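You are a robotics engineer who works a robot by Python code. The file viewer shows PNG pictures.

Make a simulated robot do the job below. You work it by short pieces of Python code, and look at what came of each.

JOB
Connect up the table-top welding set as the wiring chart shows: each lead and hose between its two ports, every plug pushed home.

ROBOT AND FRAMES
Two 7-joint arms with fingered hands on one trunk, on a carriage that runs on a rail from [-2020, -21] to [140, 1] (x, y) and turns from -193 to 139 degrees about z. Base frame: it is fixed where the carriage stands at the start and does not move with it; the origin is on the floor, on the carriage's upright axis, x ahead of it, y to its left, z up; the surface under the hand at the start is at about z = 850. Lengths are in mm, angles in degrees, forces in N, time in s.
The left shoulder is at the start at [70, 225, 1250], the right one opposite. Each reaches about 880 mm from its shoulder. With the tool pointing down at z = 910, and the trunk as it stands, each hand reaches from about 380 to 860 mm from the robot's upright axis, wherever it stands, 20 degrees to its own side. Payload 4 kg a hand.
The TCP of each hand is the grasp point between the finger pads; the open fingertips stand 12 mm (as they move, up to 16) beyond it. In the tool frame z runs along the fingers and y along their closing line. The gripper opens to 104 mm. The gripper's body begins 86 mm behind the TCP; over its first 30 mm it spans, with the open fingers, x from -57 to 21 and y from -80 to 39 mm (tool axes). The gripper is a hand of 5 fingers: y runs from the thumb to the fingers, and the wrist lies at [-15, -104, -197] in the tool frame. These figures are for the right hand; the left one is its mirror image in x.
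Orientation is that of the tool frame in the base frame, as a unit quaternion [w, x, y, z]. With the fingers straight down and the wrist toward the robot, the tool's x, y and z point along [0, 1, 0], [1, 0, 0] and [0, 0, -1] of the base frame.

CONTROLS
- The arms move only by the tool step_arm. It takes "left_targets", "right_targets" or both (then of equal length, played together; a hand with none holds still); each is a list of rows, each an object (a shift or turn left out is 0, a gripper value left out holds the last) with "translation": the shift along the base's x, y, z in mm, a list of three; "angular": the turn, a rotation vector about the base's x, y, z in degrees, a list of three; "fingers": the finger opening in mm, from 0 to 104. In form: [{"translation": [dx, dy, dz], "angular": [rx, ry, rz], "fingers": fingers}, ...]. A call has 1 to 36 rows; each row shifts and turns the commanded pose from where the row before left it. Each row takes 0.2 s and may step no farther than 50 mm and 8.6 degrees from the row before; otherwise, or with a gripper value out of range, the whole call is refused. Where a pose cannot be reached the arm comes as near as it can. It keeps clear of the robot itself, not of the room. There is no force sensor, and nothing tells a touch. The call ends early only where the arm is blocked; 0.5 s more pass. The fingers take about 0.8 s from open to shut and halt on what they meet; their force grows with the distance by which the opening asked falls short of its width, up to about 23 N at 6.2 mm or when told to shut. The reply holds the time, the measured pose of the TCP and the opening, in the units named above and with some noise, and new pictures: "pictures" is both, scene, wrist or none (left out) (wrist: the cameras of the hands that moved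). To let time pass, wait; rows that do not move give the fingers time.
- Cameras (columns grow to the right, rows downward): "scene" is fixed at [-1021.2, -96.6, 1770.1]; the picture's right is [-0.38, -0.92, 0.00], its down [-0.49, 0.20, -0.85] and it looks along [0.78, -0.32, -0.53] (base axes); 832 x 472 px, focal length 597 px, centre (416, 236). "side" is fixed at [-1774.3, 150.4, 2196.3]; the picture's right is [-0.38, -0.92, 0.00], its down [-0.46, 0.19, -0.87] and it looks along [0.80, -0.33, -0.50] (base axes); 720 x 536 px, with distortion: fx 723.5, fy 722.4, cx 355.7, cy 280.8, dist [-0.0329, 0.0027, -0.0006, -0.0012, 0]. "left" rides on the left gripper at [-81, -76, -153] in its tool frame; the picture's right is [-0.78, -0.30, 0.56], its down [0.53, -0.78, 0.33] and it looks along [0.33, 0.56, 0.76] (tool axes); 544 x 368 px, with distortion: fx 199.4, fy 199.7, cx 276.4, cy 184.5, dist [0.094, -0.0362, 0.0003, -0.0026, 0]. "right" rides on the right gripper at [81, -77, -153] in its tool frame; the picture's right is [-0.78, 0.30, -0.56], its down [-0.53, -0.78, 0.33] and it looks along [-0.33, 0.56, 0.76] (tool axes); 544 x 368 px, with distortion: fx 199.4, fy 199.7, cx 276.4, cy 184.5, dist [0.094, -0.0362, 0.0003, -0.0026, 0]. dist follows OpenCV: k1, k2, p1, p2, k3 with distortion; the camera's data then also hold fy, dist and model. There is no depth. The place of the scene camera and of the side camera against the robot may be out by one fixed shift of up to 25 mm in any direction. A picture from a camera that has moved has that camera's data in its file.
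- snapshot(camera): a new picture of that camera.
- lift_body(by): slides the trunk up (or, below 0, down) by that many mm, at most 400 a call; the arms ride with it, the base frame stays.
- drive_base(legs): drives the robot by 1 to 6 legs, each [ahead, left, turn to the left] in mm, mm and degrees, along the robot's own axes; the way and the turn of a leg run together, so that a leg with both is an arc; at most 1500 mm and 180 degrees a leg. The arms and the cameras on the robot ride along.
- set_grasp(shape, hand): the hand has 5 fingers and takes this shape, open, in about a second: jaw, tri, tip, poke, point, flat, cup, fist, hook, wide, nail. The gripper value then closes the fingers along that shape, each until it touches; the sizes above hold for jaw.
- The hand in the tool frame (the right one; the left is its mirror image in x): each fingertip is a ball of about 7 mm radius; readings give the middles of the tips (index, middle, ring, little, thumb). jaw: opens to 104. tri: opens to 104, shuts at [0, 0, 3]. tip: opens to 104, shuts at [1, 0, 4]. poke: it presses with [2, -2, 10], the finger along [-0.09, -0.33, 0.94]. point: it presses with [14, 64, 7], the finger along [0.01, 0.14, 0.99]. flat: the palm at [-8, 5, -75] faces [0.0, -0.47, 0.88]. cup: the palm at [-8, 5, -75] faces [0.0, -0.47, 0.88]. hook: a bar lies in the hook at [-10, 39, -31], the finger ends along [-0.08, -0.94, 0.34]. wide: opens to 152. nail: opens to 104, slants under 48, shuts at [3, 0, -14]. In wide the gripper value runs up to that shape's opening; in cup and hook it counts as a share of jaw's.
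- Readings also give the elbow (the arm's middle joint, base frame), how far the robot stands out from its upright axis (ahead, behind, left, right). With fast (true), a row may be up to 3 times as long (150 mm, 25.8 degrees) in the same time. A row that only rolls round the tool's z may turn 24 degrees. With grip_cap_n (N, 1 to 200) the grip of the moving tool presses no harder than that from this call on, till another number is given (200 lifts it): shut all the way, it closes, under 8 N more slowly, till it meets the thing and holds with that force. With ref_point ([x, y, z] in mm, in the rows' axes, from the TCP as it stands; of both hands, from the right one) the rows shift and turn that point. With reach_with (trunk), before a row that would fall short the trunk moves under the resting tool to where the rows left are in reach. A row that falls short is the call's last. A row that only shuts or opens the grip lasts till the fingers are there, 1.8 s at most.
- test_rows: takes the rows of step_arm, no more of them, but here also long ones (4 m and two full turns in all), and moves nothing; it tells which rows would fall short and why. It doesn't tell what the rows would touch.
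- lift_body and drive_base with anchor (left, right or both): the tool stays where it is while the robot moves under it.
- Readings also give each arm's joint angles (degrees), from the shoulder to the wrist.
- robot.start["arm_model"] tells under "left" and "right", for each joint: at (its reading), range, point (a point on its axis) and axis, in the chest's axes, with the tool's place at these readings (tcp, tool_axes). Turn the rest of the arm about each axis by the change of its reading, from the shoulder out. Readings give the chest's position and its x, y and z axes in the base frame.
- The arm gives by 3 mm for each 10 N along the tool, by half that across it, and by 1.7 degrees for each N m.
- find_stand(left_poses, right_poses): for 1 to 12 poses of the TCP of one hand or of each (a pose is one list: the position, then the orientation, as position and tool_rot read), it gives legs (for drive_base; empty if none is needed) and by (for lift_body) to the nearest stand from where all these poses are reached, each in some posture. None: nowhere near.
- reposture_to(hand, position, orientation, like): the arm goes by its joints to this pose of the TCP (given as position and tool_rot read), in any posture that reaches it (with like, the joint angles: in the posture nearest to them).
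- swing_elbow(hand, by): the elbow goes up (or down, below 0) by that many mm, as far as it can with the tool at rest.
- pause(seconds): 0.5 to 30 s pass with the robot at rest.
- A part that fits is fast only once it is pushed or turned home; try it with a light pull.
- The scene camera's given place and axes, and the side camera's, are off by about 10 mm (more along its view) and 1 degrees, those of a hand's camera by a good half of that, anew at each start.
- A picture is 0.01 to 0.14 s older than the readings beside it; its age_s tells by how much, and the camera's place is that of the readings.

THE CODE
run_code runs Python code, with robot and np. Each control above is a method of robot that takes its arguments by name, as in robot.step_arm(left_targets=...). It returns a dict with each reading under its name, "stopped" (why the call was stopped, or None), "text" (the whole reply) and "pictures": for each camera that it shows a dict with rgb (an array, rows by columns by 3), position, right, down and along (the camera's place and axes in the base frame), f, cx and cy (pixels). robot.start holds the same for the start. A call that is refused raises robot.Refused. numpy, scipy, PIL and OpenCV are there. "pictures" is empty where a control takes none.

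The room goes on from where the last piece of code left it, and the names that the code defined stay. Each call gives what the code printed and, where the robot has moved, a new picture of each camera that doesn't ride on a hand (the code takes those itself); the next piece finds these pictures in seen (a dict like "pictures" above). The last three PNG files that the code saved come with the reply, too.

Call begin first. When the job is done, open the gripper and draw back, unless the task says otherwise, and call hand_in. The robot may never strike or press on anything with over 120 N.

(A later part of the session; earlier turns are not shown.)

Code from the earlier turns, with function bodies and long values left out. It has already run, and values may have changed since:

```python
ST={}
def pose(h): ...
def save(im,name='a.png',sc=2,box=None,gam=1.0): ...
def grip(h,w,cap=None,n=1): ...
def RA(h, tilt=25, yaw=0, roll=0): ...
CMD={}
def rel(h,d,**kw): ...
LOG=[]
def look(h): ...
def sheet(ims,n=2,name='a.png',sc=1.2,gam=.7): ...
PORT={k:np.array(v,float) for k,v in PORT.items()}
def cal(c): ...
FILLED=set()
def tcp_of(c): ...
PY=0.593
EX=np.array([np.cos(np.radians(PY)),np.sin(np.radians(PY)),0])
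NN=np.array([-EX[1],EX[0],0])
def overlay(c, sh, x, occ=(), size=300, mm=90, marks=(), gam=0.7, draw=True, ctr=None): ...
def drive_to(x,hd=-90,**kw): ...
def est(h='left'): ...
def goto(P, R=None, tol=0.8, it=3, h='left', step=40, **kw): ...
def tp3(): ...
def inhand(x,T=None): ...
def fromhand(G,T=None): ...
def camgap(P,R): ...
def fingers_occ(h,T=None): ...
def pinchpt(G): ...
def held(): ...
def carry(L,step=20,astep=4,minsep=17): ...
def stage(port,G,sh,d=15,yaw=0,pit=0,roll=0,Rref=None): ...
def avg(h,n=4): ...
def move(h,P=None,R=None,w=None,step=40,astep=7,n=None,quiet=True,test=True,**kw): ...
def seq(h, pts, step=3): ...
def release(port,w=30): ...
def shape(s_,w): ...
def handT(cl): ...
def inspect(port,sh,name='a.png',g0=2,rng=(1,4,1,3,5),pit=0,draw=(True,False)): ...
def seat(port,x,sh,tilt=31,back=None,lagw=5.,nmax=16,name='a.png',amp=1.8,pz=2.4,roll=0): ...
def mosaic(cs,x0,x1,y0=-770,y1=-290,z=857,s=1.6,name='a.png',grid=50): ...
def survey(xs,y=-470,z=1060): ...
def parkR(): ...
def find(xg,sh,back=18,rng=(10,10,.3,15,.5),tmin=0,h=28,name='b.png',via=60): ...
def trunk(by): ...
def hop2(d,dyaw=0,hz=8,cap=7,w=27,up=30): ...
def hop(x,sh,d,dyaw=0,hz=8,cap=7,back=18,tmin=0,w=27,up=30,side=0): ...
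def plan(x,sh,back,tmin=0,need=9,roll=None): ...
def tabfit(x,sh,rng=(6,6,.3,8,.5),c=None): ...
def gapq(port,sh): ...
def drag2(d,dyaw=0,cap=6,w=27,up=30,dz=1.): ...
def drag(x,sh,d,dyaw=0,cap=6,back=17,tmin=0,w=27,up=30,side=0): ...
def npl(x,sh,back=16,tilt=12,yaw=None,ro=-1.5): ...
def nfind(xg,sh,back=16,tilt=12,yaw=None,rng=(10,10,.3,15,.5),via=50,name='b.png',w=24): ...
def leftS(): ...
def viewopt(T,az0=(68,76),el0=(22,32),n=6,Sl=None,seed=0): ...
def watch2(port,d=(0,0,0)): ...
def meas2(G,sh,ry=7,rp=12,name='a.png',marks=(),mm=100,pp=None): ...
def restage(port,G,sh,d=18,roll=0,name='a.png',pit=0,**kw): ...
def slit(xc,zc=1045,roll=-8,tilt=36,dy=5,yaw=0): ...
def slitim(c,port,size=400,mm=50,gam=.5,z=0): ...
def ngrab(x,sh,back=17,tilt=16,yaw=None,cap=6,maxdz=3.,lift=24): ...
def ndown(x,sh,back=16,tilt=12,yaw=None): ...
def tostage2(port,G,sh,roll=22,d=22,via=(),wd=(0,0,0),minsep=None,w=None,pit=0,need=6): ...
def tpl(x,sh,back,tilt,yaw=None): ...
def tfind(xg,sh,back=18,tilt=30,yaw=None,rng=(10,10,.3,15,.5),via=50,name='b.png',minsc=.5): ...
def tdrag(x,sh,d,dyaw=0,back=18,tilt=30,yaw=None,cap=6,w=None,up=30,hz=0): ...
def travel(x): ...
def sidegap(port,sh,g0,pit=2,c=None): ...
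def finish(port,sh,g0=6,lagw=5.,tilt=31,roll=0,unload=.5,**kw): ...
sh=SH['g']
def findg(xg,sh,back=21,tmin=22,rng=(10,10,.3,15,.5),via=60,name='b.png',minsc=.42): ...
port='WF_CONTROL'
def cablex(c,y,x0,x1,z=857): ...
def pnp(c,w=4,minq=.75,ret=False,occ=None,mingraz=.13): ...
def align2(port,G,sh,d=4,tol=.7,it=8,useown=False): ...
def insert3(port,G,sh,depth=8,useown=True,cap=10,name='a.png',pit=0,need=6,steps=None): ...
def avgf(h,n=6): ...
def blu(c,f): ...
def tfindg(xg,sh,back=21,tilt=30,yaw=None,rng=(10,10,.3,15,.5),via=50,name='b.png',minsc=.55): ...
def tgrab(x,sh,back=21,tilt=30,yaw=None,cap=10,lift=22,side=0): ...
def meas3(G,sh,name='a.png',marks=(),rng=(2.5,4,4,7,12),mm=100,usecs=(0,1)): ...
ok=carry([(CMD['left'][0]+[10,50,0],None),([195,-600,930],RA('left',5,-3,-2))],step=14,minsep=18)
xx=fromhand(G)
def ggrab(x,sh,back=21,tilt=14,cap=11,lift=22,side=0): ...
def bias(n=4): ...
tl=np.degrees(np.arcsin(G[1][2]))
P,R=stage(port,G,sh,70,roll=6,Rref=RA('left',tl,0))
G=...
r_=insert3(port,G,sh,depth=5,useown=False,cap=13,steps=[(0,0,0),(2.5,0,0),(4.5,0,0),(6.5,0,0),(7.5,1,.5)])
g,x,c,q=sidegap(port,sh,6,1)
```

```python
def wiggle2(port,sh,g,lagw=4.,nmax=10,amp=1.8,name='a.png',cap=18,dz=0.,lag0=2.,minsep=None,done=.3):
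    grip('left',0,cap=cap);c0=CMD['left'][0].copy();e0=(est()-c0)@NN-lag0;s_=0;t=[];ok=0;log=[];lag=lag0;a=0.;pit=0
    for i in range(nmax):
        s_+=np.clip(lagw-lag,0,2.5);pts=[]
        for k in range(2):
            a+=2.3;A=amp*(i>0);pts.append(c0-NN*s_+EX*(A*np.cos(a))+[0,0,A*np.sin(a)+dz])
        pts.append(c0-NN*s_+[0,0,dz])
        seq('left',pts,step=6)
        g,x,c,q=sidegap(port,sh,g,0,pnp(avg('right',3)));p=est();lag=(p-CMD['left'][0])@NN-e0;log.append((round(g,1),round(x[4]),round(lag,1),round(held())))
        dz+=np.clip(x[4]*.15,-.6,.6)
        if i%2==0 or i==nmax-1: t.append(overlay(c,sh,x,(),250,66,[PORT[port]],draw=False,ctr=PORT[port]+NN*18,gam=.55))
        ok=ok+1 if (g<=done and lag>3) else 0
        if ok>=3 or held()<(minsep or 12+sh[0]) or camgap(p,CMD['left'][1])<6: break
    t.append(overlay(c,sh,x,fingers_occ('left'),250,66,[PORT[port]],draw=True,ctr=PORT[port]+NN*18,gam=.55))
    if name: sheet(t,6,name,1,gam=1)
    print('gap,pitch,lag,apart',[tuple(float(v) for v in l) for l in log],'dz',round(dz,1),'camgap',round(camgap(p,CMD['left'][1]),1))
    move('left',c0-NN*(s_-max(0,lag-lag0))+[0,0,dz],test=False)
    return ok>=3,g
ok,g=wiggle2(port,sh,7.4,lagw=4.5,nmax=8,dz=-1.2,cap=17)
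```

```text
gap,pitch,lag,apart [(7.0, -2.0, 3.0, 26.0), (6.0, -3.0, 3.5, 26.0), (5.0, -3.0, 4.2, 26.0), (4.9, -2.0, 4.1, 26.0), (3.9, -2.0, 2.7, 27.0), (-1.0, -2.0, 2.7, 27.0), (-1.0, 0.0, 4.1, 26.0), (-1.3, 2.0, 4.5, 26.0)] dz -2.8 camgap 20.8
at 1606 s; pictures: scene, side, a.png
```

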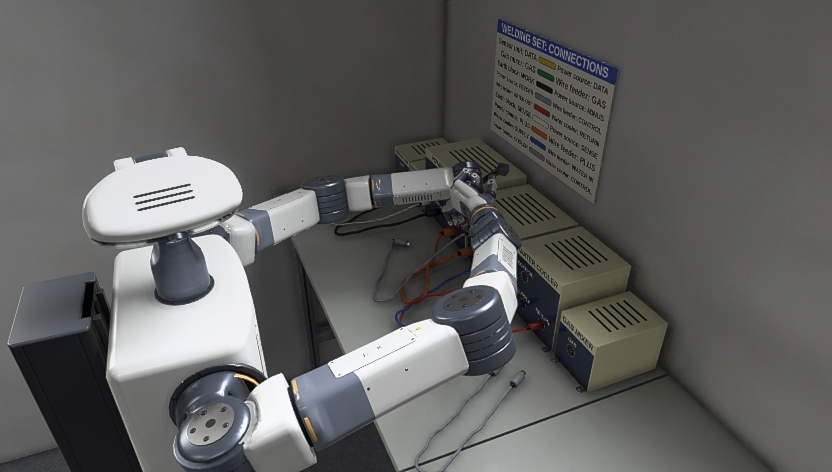

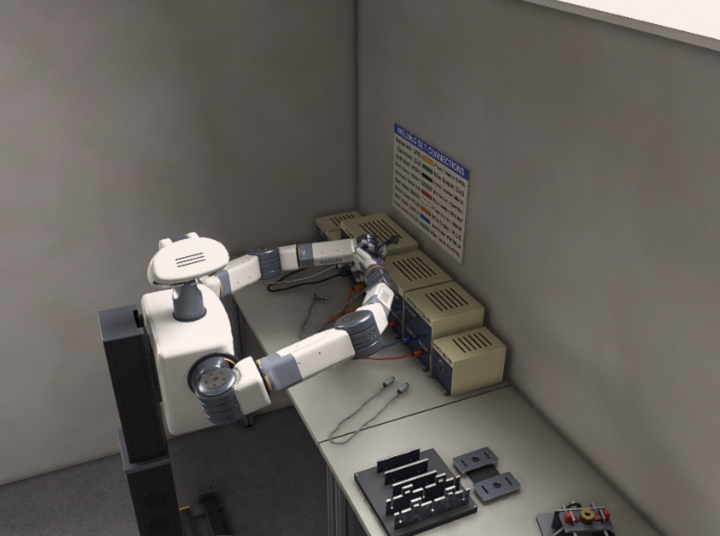

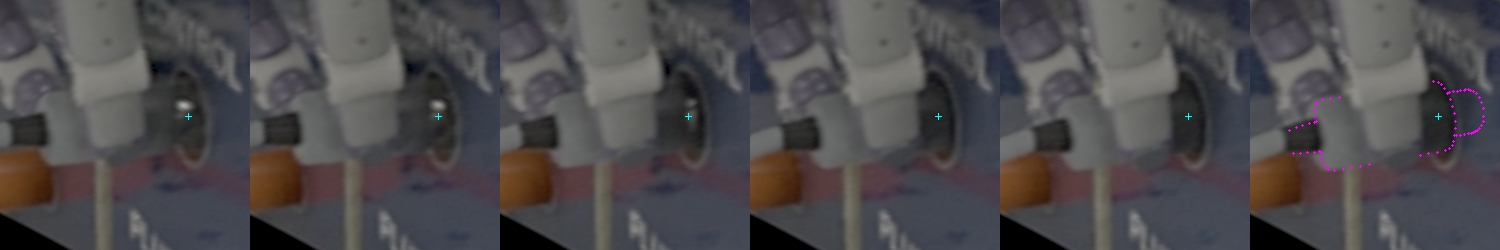

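```python
FILLED.add(port);release(port,33);x=inspect(port,sh,g0=0)
travel(-150);shape('tri',29)
cs=survey([400,300],y=-470,z=1010)
mosaic(cs,60,460,s=2,y1=-290,name='b.png')
```

```text
WF_CONTROL gap -1.2 off [-0.7 -1.2  0.7] [-0.4  1.1] [0.7 0.8]
drive None [-147.5, -3.0, -91.0] [ 283.4 -567.6 1082.4] [ -88.5 -558.1 1200.2]
at 1621 s; pictures: scene, side, a.png, b.png
```

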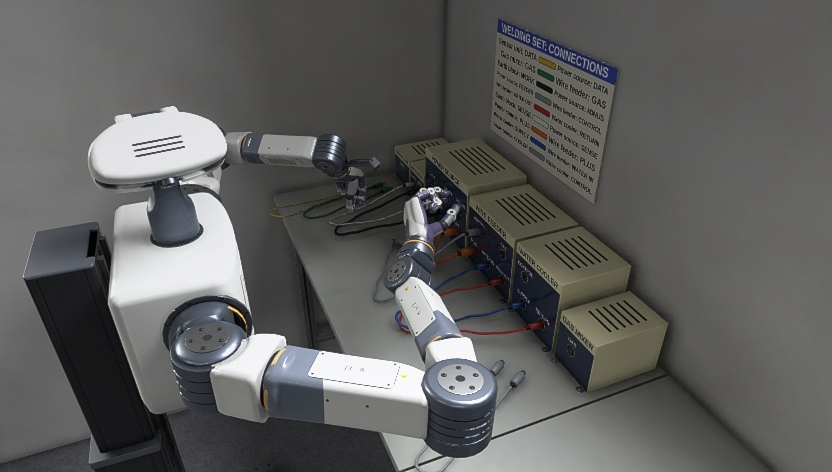

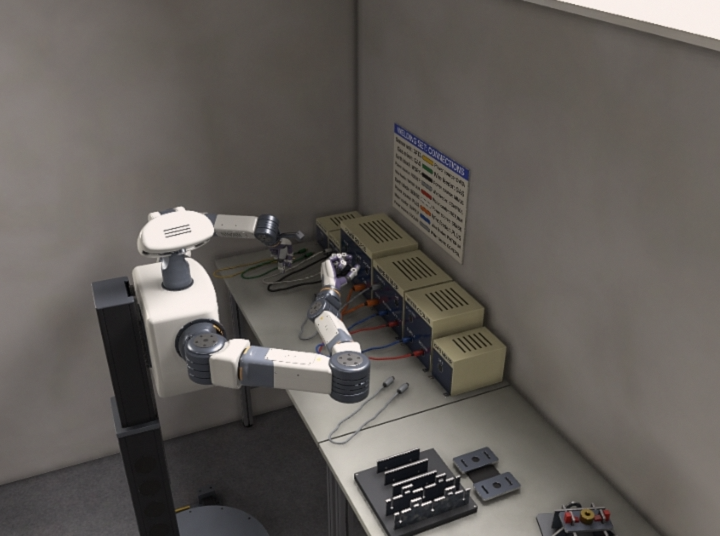

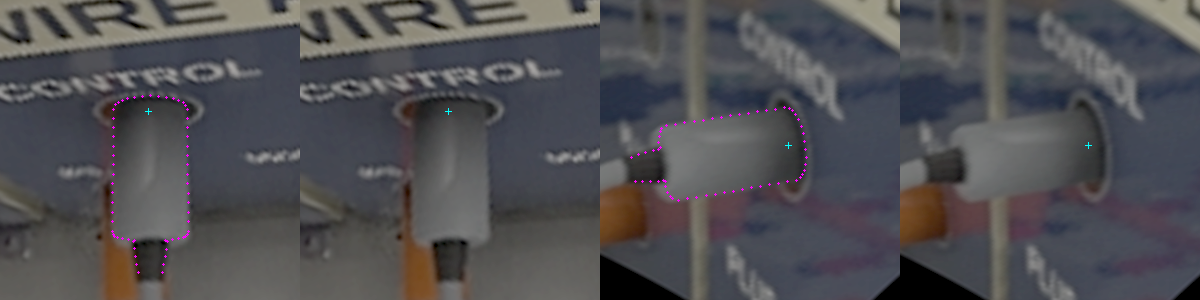

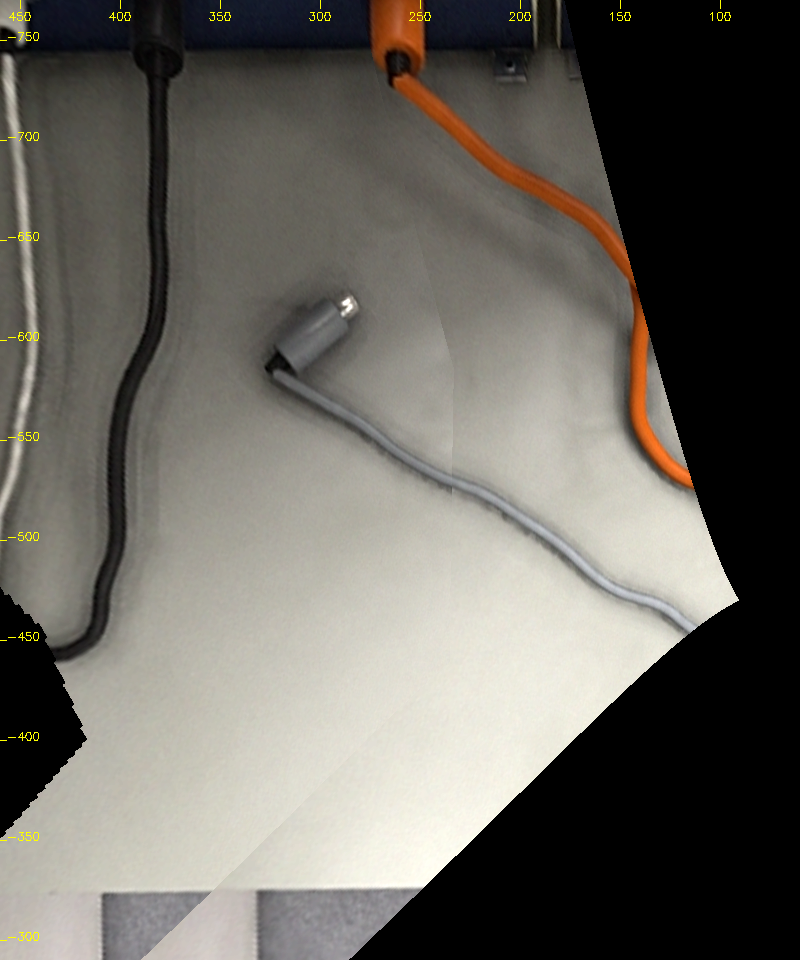

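```python
x=tfindg([290,-613,-50],sh,tilt=16,via=30,name='c.png')
G=ggrab(x,sh,21,14,cap=11)
assert held()>24
port='PS_FEEDER'
G,x=tostage2(port,G,sh,roll=6,d=24,minsep=23,via=[([305,-600,925],RA('left',14,-30,0))])
if max(abs(x[3]-PY),abs(x[4]))>2.5: G,x=restage(port,G,sh,22,name='b.png')
```

```text
camgap 117.1
plug [ 291.1 -610.6  861.6  -48.9    0. ] [0.7] rings 6
down tilt 14.0 [ 1.1  0.  -1.4] pinch [ 0.  -1.5  2.1]
lifted [[-9.1, 12.8, 4.2], [9.3, 14.1, 4.3], [0.7, -16.1, 2.7]] 28.9
gaps [np.float64(54.6), np.float64(30.6), np.float64(22.6), np.float64(20.1)]
carried; tips apart 28.9 width 14.0
off [-3.7 25.   1.2 -0.2  0.2] [0.6 0.7] pinch [ 0.  -1.5  3.2] [-0.97, 0.0, 0.24] [None, 1] 28.9
at 1639 s; pictures: scene, side, c.png, a.png
```

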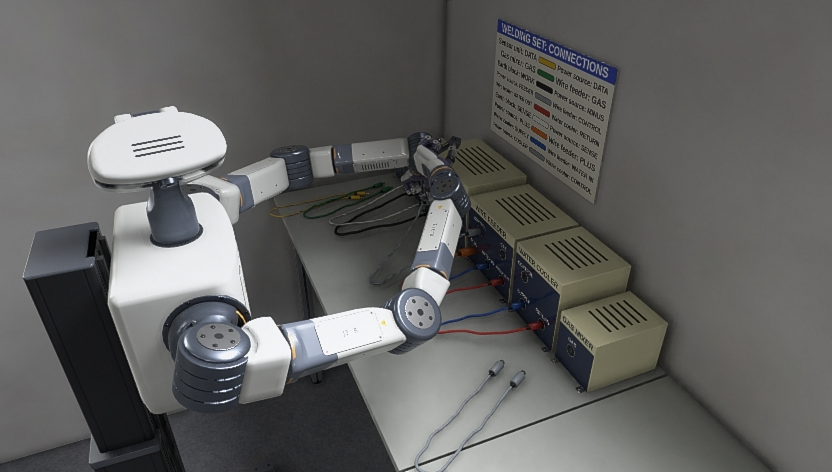

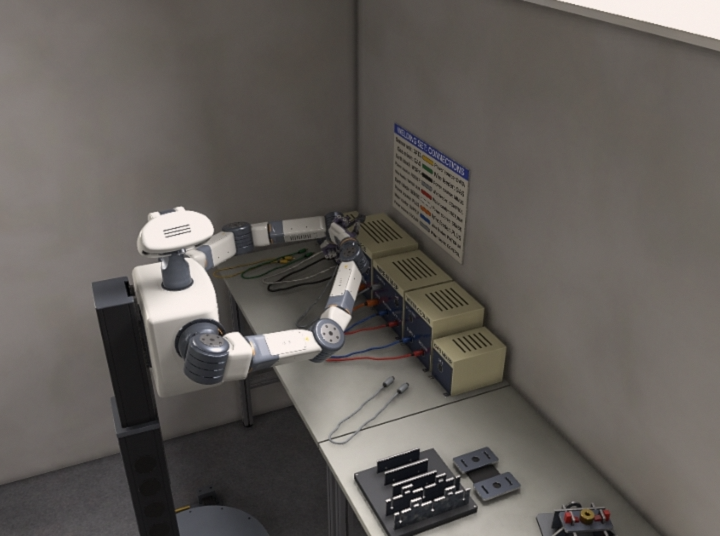

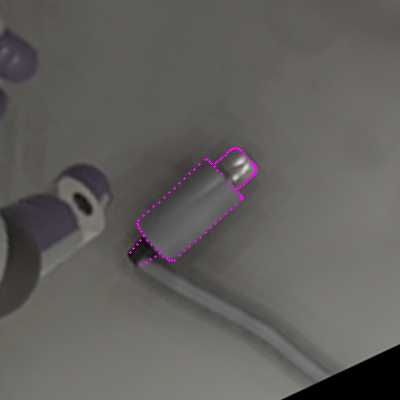

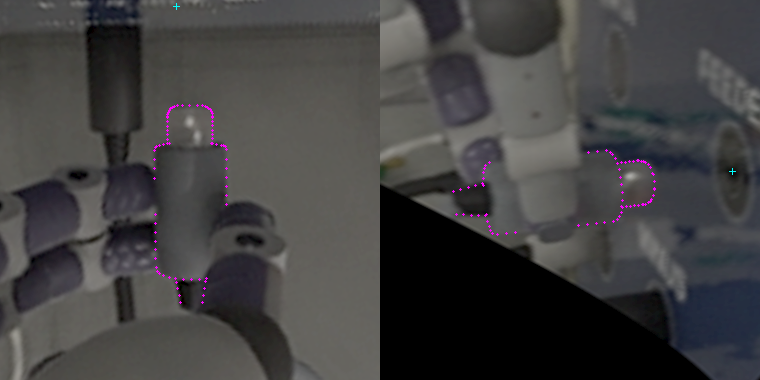

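```python
GS=[(0,0,0),(2.5,0,0),(4.5,0,0),(6.5,0,0),(7.5,1,.5)]
r_=insert3(port,G,sh,depth=5,useown=False,cap=13,steps=GS,name='b.png');print(r_)
g,x,c,q=sidegap(port,sh,6,1);print(g,x[4],q)
if g<8.5 and held()>23: ok,g=wiggle2(port,sh,g,lagw=4.5,nmax=14,dz=float(np.clip(x[4]*.3,-1.2,1.2)),cap=17)
```

```text
off [ 0.1  9.1 -0.9 -0.3 -0.2] by readings [ 0.1  8.9 -1.1] [0.6] [None, 1] 28.9
 off [ 1.6  2.7  0.1 -0.1 -0.5] by readings [1.7 2.7 0.8] [0.6] [None, 1] 28.9
 off [ 0.3  3.1  0.5 -0.3 -0.3] by readings [0.3 3.1 0.1] [0.7] [None, 1] 29.7
  in 0.2 lag -0.2 apart 28.5;  in 1.3 lag 1.2 apart 28.6;  in 2.2 lag 2.3 apart 27.5;  in 3.7 lag 2.8 apart 29.3;  in 6.4 lag 1.1 apart 29.3;
(np.float64(6.37389720019544), np.float64(1.1261027998045599))
6.800000000000021 -2.0 0.5098800659179688
gap,pitch,lag,apart [(6.4, -2.0, 4.3, 28.0), (5.7, -2.0, 5.3, 27.0), (4.7, -3.0, 4.7, 27.0), (4.9, 0.0, 3.4, 28.0), (3.9, 0.0, 5.0, 28.0), (5.0, 0.0, 4.2, 28.0), (3.4, 0.0, 4.6, 29.0), (3.5, 0.0, 4.5, 29.0), (-0.7, -2.0, 4.4, 29.0), (-0.7, -2.0, 4.4, 29.0), (-0.7, -2.0, 3.9, 29.0)] dz -2.2 camgap 21.5
at 1656 s; pictures: scene, side, b.png, a.png
```

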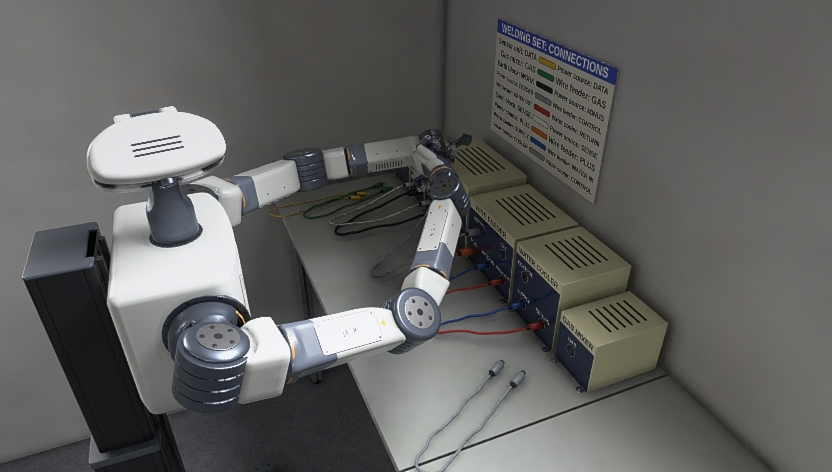

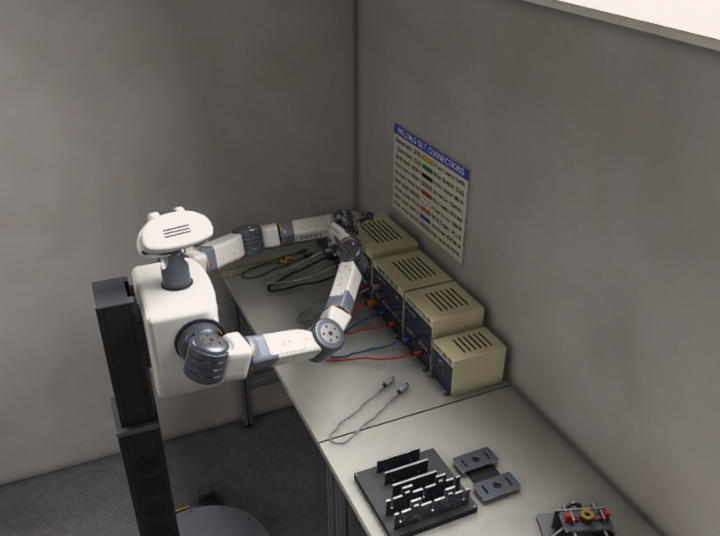

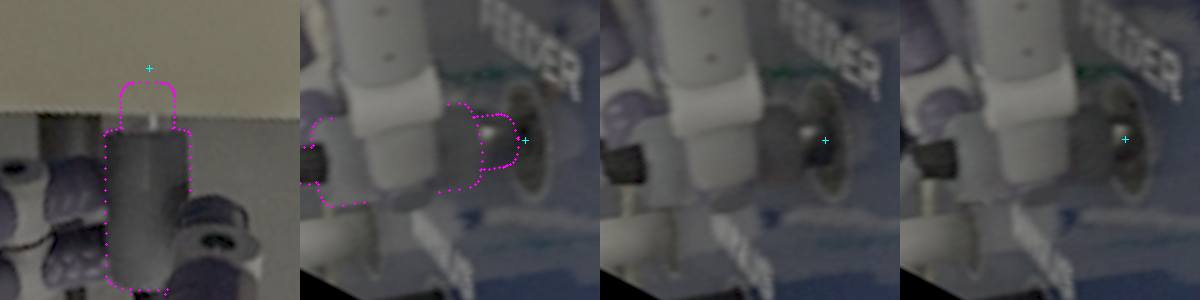

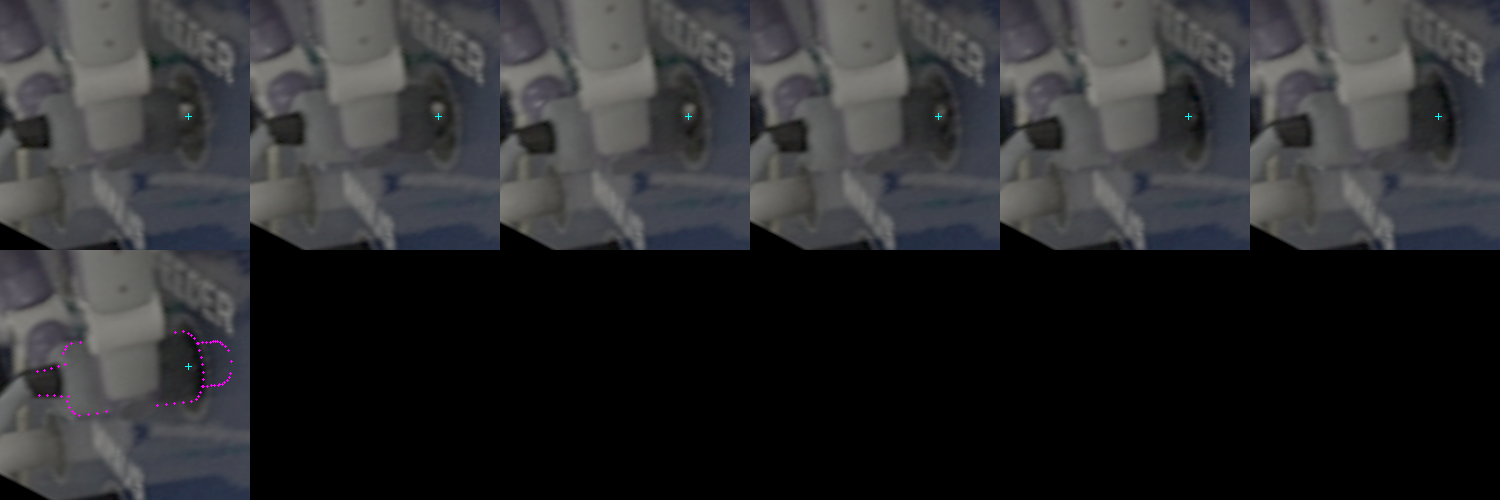

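```python
FILLED.add(port);release(port,33);x=inspect(port,sh,g0=0)
travel(-600);shape('tri',29)
cs=survey([-100,-200],y=-480,z=1040)
mosaic(cs,-440,20,s=1.9,y1=-290,name='b.png')
```

```text
PS_FEEDER gap 2.7 off [-0.7  2.7  0.2] [ 3.1 -0.4] [0.7 0.7]
drive None [-620.3, -6.7, -91.7] [-200.5 -580.8 1083.2] [-566.4 -566.  1197.5]
at 1672 s; pictures: scene, side, a.png, b.png
```

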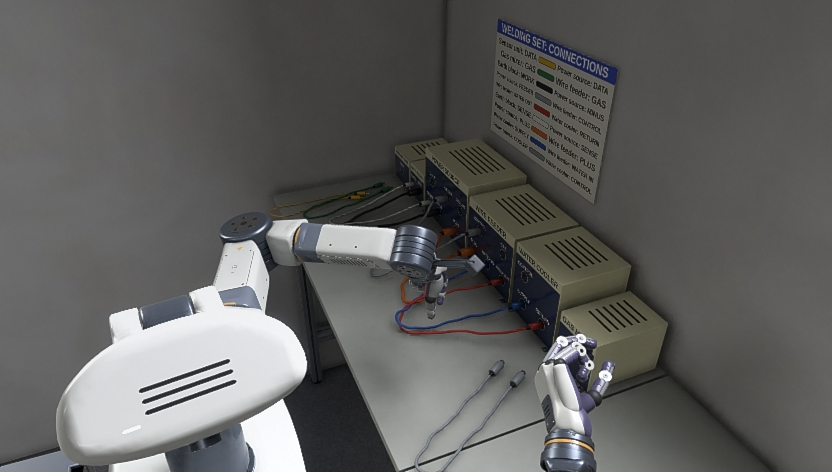

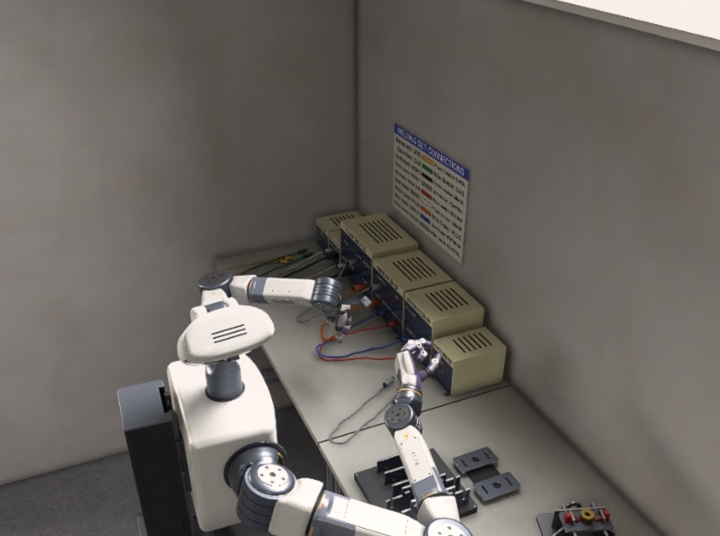

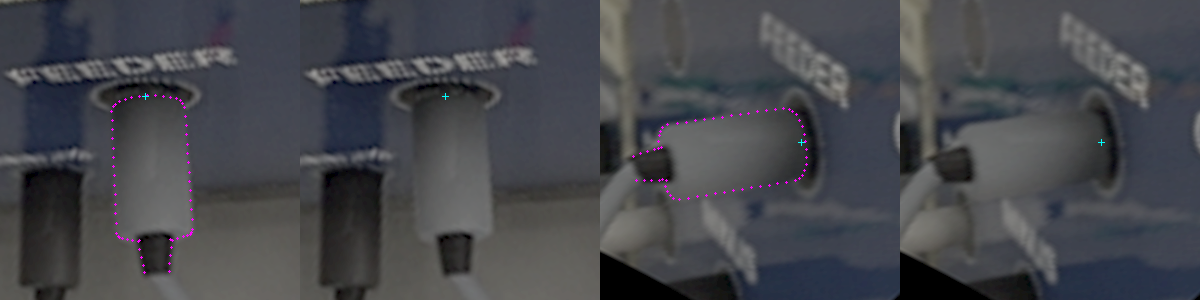

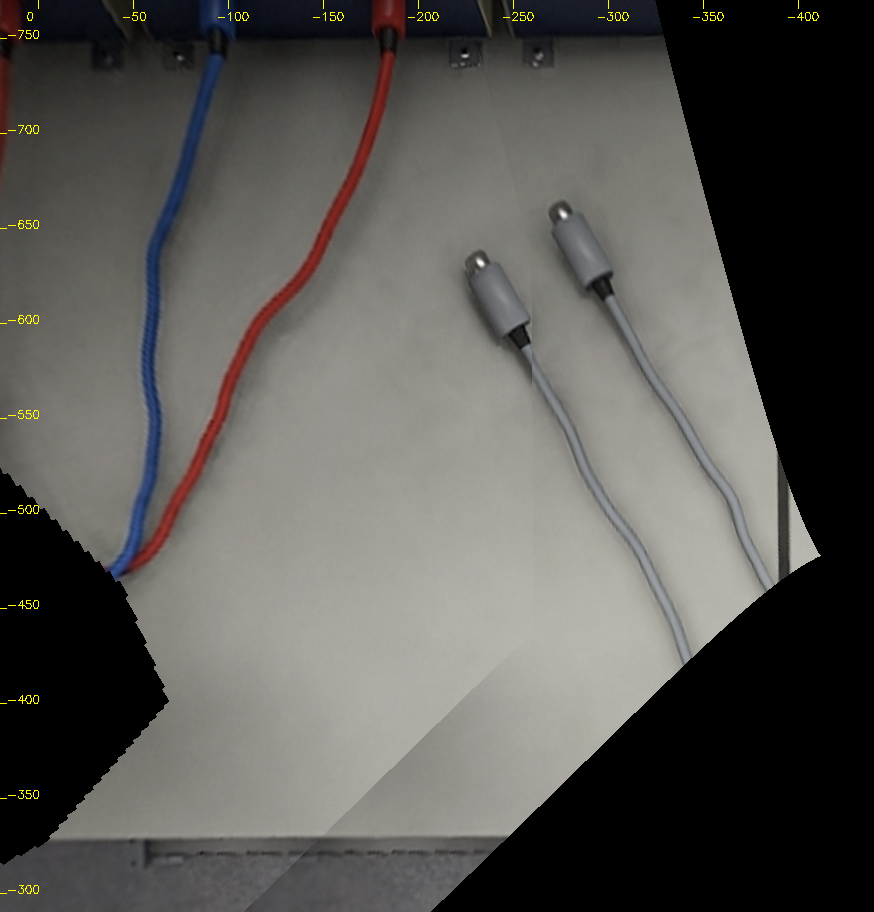

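```python
travel(-130);shape('tip',34);port='PS_FEEDER'
move('left',PORT[port]+[25,110,60],RA('left',30,0));move('left',PORT[port]+[25,70,40],RA('left',30,0),step=15);watch2(port)
x=inspect(port,sh,g0=2,name='c.png')
ok=seat(port,x,sh,tilt=31,back=22,lagw=5.5,nmax=12,amp=2.4,name='b.png');print(ok)
release(port,35);x=inspect(port,sh,g0=0)
```

```text
drive None [-122.7, -3.5, -90.8] [ 323.5 -554.8 1077.6] [ -49.  -553.2 1199.6]
PS_FEEDER gap 2.8 off [-0.4  2.8 -0.1] [ 3.5 -1. ] [0.7 0.7]
gap,lag [(2.7, 2.5), (2.3, 5.2), (1.5, 3.8), (-1.2, 5.4), (-0.3, 4.7), (1.0, 5.8), (-0.5, 5.0), (0.0, 6.1), (-0.3, 6.1)] apart 25.6
True
PS_FEEDER gap -1.5 off [-0.2 -1.5  0.2] [0.1 1.2] [0.7 0.6]
at 1701 s; pictures: scene, side, c.png, b.png, a.png
```

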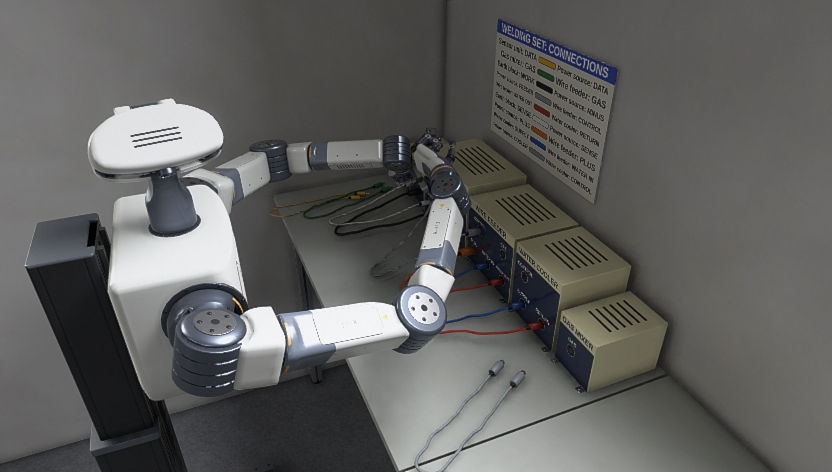

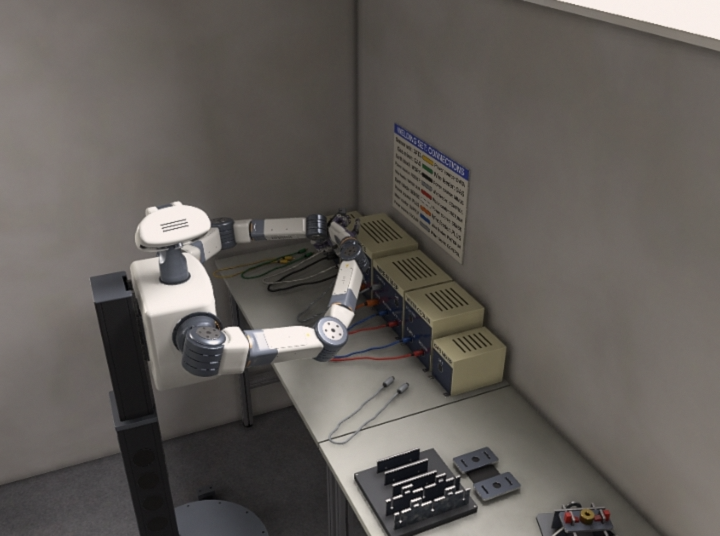

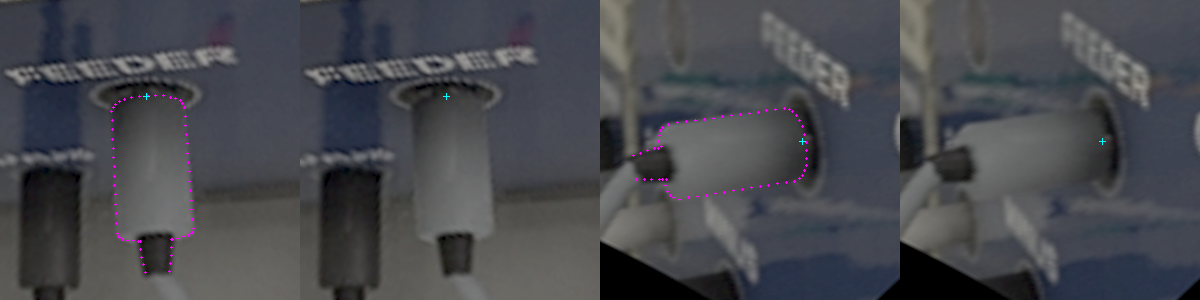

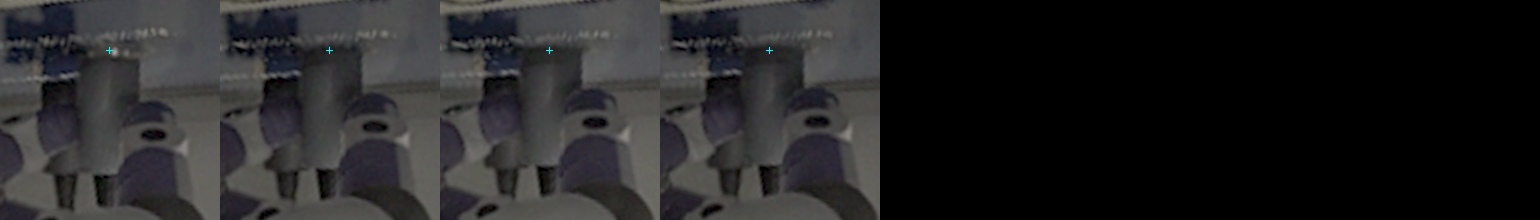

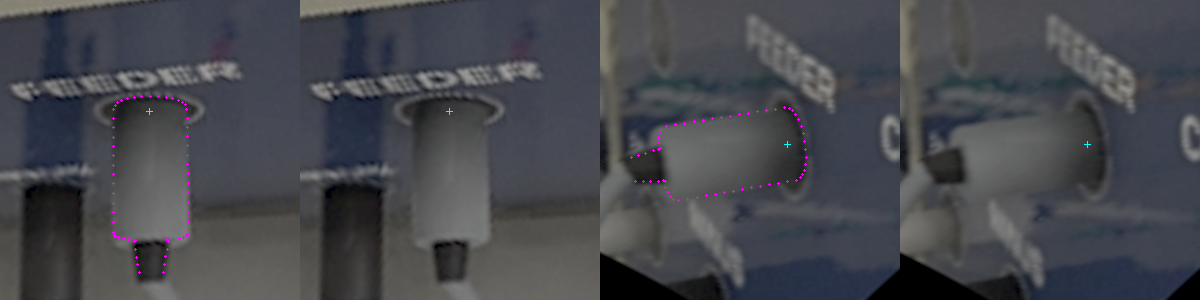

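```python
travel(-600);shape('tri',29)
x=tfindg([-233,-625,27],sh,tilt=16,via=40,name='c.png')
G=ggrab(x,sh,21,14,cap=11)
assert held()>24
port='WC_CONTROL'
G,x=tostage2(port,G,sh,roll=6,d=24,minsep=23,via=[([-220,-600,925],RA('left',14,18,0))])
if max(abs(x[3]-PY),abs(x[4]))>2.5: G,x=restage(port,G,sh,22,name='b.png')
```

```text
drive None [-607.1, -4.3, -90.4] [-179.  -574.9 1076.7] [-542.3 -563.4 1199.4]
camgap 81.6
plug [-233.6 -624.8  861.6   29.6   -0. ] [0.7] rings 1
down tilt 14.0 [-0.4  1.  -0.5] pinch [ 0.  -0.3  2.2]
lifted [[-9.4, 13.5, 4.4], [8.2, 14.4, 3.8], [-0.4, -15.2, 2.7]] 28.7
gaps [np.float64(55.9), np.float64(32.0), np.float64(24.0), np.float64(21.5)]
carried; tips apart 28.6 width 15.1
off [-5.4 24.7  1.1  1.6 -1.2] [0.6 0.5] pinch [ 0.  -2.2  2. ] [-0.96, 0.03, 0.26] [None, 1] 28.6
at 1730 s; pictures: scene, side, c.png, a.png
```

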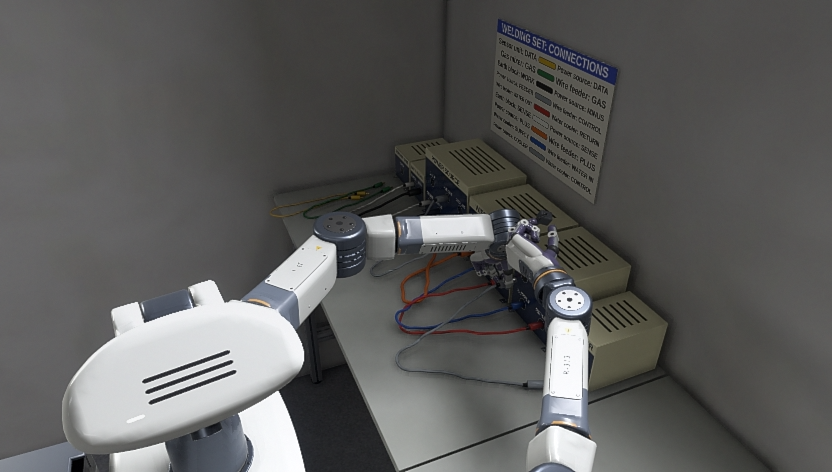

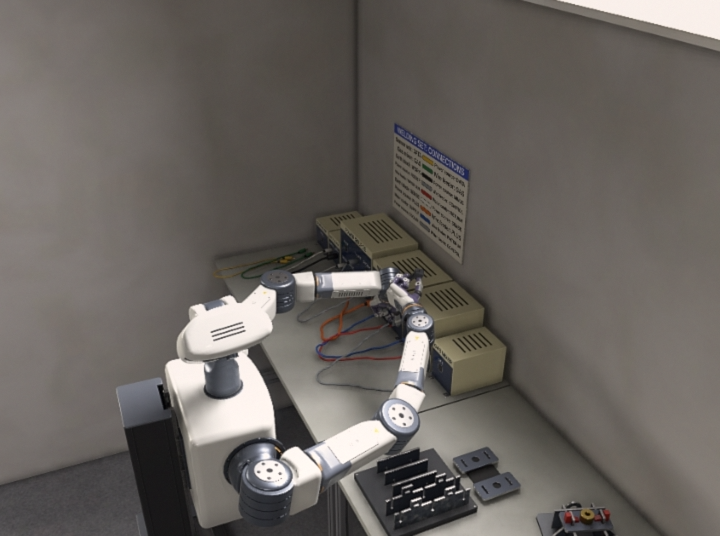

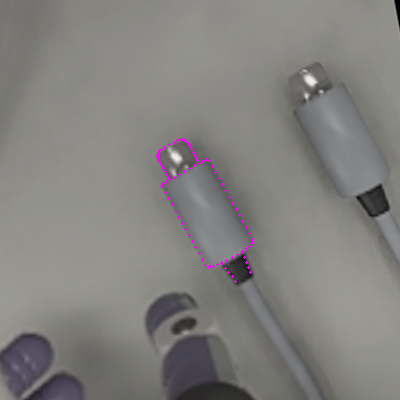

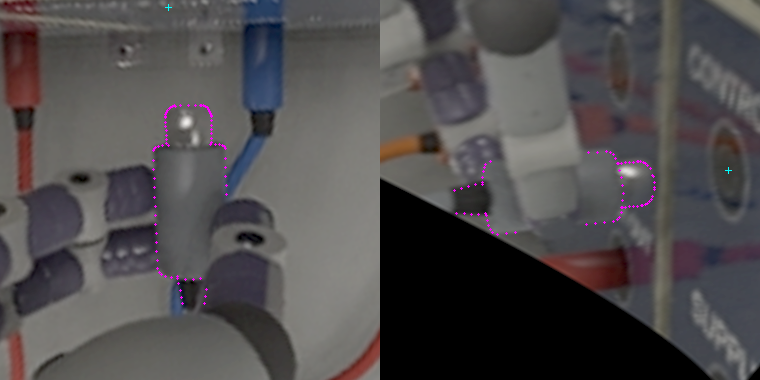

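```python
def greyhome(port,G,sh):
    r_=insert3(port,G,sh,depth=5,useown=False,cap=13,steps=GS,name='c.png');print(r_)
    g,x,c,q=sidegap(port,sh,6,1);print(g,x[4],q)
    assert g<8.5 and held()>23
    ok,g=wiggle2(port,sh,g,lagw=4.8,nmax=14,dz=float(np.clip(x[4]*.3,-1.2,1.2)),cap=18,name='b.png')
    assert g<4.5,'not deep enough to let go'
    FILLED.add(port);release(port,33);x=inspect(port,sh,g0=0)
    if (x[:3]-PORT[port])@NN>-.5:
        shape('tip',34);ok=seat(port,x,sh,tilt=31,back=22,lagw=5.5,nmax=14,amp=2.4,name='b.png');print('seated',ok)
        release(port,35);x=inspect(port,sh,g0=0)
    return x
x=greyhome(port,G,sh)
```

```text
off [ 3.4 10.5 -0.  -0.2 -0.7] by readings [ 3.4 10.2  1.5] [0.6] [None, 1] 28.6
 off [-1.3  2.5  1.3 -0.2  0.2] by readings [-1.1  3.3  1.9] [0.7] [None, 1] 28.6
 off [ 0.1  3.2  1.2 -0.2  1.2] by readings [0.2 3.5 0.9] [0.7] [None, 1] 28.6
 off [ 0.1  4.4 -0.9 -0.1 -0.3] by readings [0.1 4.5 0. ] [0.6] [None, 1] 28.6
  in 0.5 lag -0.5 apart 28.6;  in 2.0 lag 0.5 apart 27.0;  in 3.4 lag 1.1 apart 27.6;  in 4.7 lag 1.8 apart 27.5;  in 5.9 lag 1.6 apart 27.3;
(np.float64(5.852818382815138), np.float64(1.647181617184863))
6.5 -0.5 0.5859589576721191
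gap,pitch,lag,apart [(5.5, 0.0, 3.7, 28.0), (5.4, -2.0, 3.8, 28.0), (4.7, -2.0, 4.5, 28.0), (4.6, -2.0, 4.4, 28.0), (1.8, 0.0, 3.5, 28.0), (1.4, 0.0, 3.3, 28.0), (-1.3, 0.0, 3.9, 28.0), (-1.3, 0.0, 4.5, 27.0), (-1.3, 0.0, 5.1, 27.0)] dz -0.8 camgap 19.9
WC_CONTROL gap -1.5 off [-0.1 -1.5 -0.1] [-0.4  0.5] [0.7 0.7]
at 1749 s; pictures: scene, side, c.png, b.png, a.png
```

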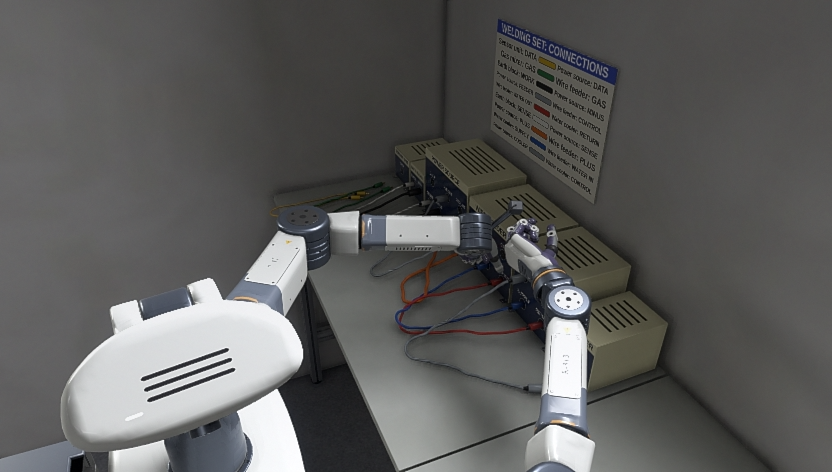

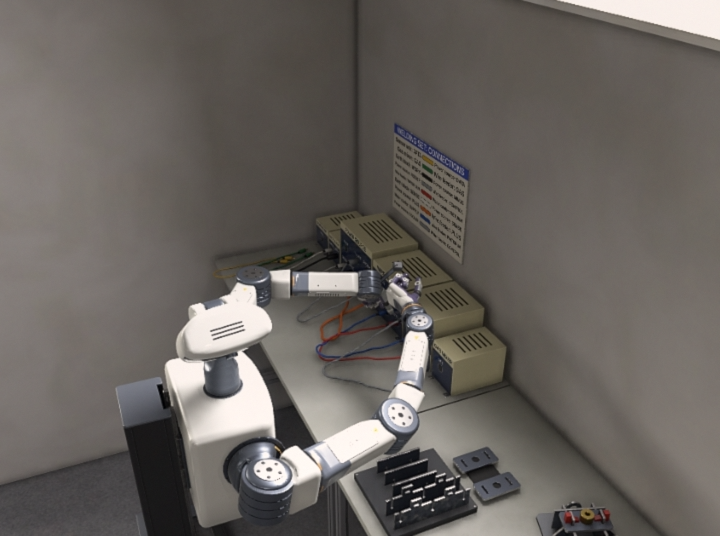

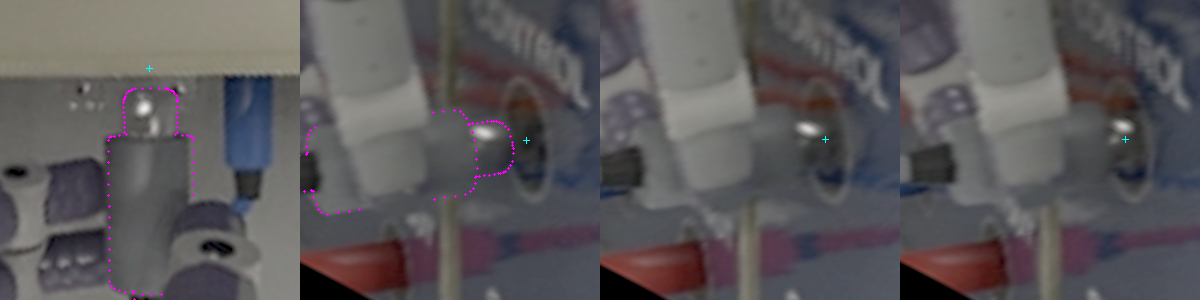

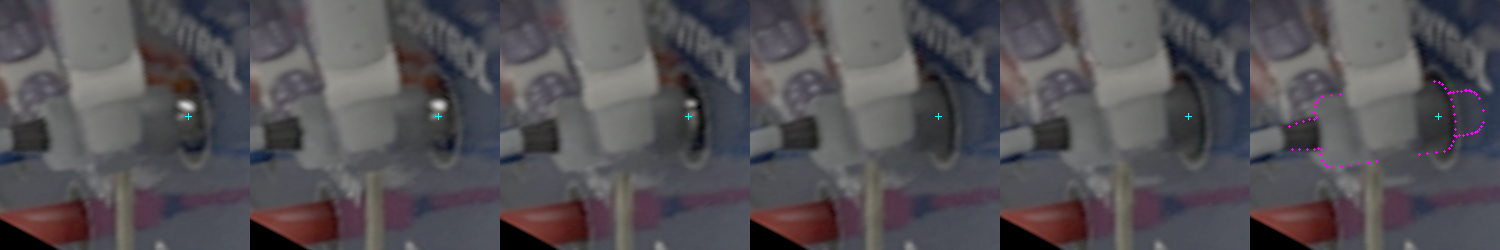

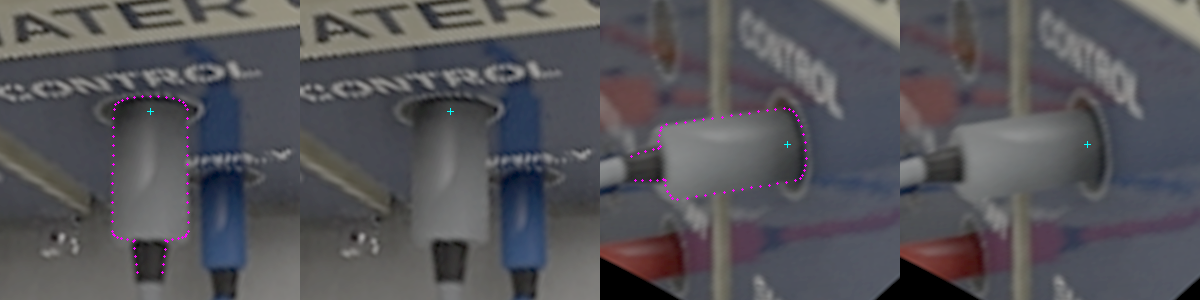

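```python
travel(-720);shape('tri',29)
cs=survey([-190,-270],y=-500,z=1020)
mosaic(cs,-480,-60,s=1.9,y1=-330,name='b.png')
```

```text
None [-547.1 -560.4 1200.3] [94.8, 35.5, -102.9, 120.6, -45.8, -39.9, 52.8] [-1015.3, -358.5, 1216.7]
drive None [-720.7, -11.9, -90.7] [-293.4 -572.5 1081.7] [-662.6 -561.2 1200. ]
at 1763 s; pictures: scene, side, b.png
```

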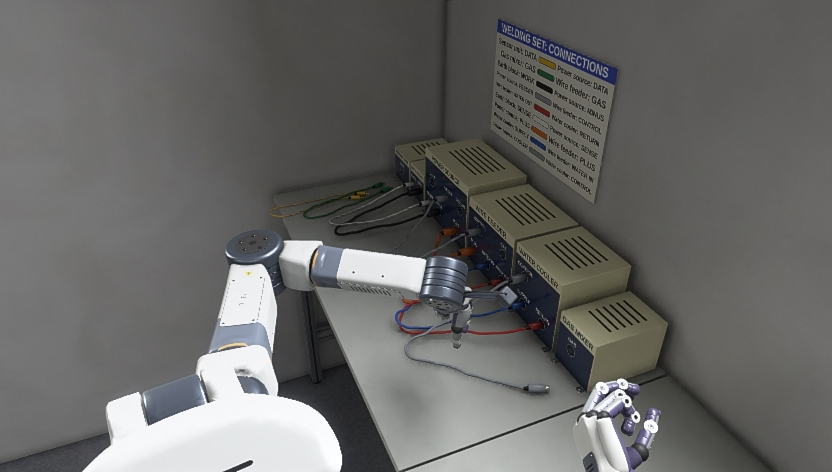

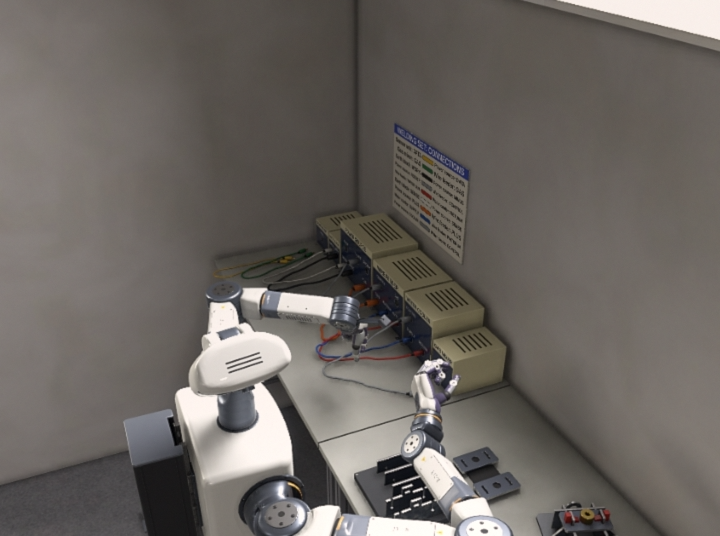

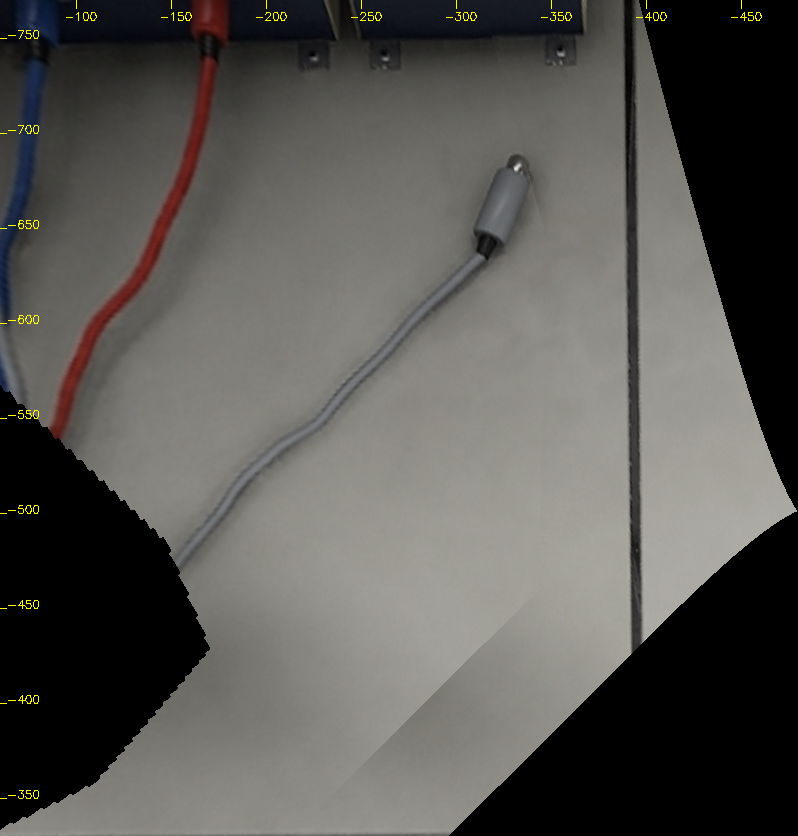

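```python
x=tfindg([-331,-677,-22],sh,tilt=16,via=40,name='c.png')
G=ggrab(x,sh,21,14,cap=11)
assert held()>24
ok=carry([([-310,-600,950],None),([-285,-530,1025],RA('left',14,0,0))],step=14,minsep=23);assert ok
drive_to(-205);print(held())
c=cal(look('left'));save(c['rgb'],'b.png',1.5,gam=.7)
```

```text
camgap 83.4
plug [-330.  -674.9  861.6  -22.1    0. ] [0.7] rings 2
down tilt 14.0 [ 1.6  0.1 -1.5] pinch [ 0.  -2.6  1.8]
lifted [[-9.1, 11.3, 3.8], [8.1, 12.3, 4.0], [0.1, -15.9, 3.2]] 27.2
carried; tips apart 26.6 width 11.8
drive None [-216.1, -2.2, -90.0] [ 224.4 -517.6 1026.8] [-152.  -554.9 1200.5]
26.6
at 1780 s; pictures: scene, side, c.png, b.png
```

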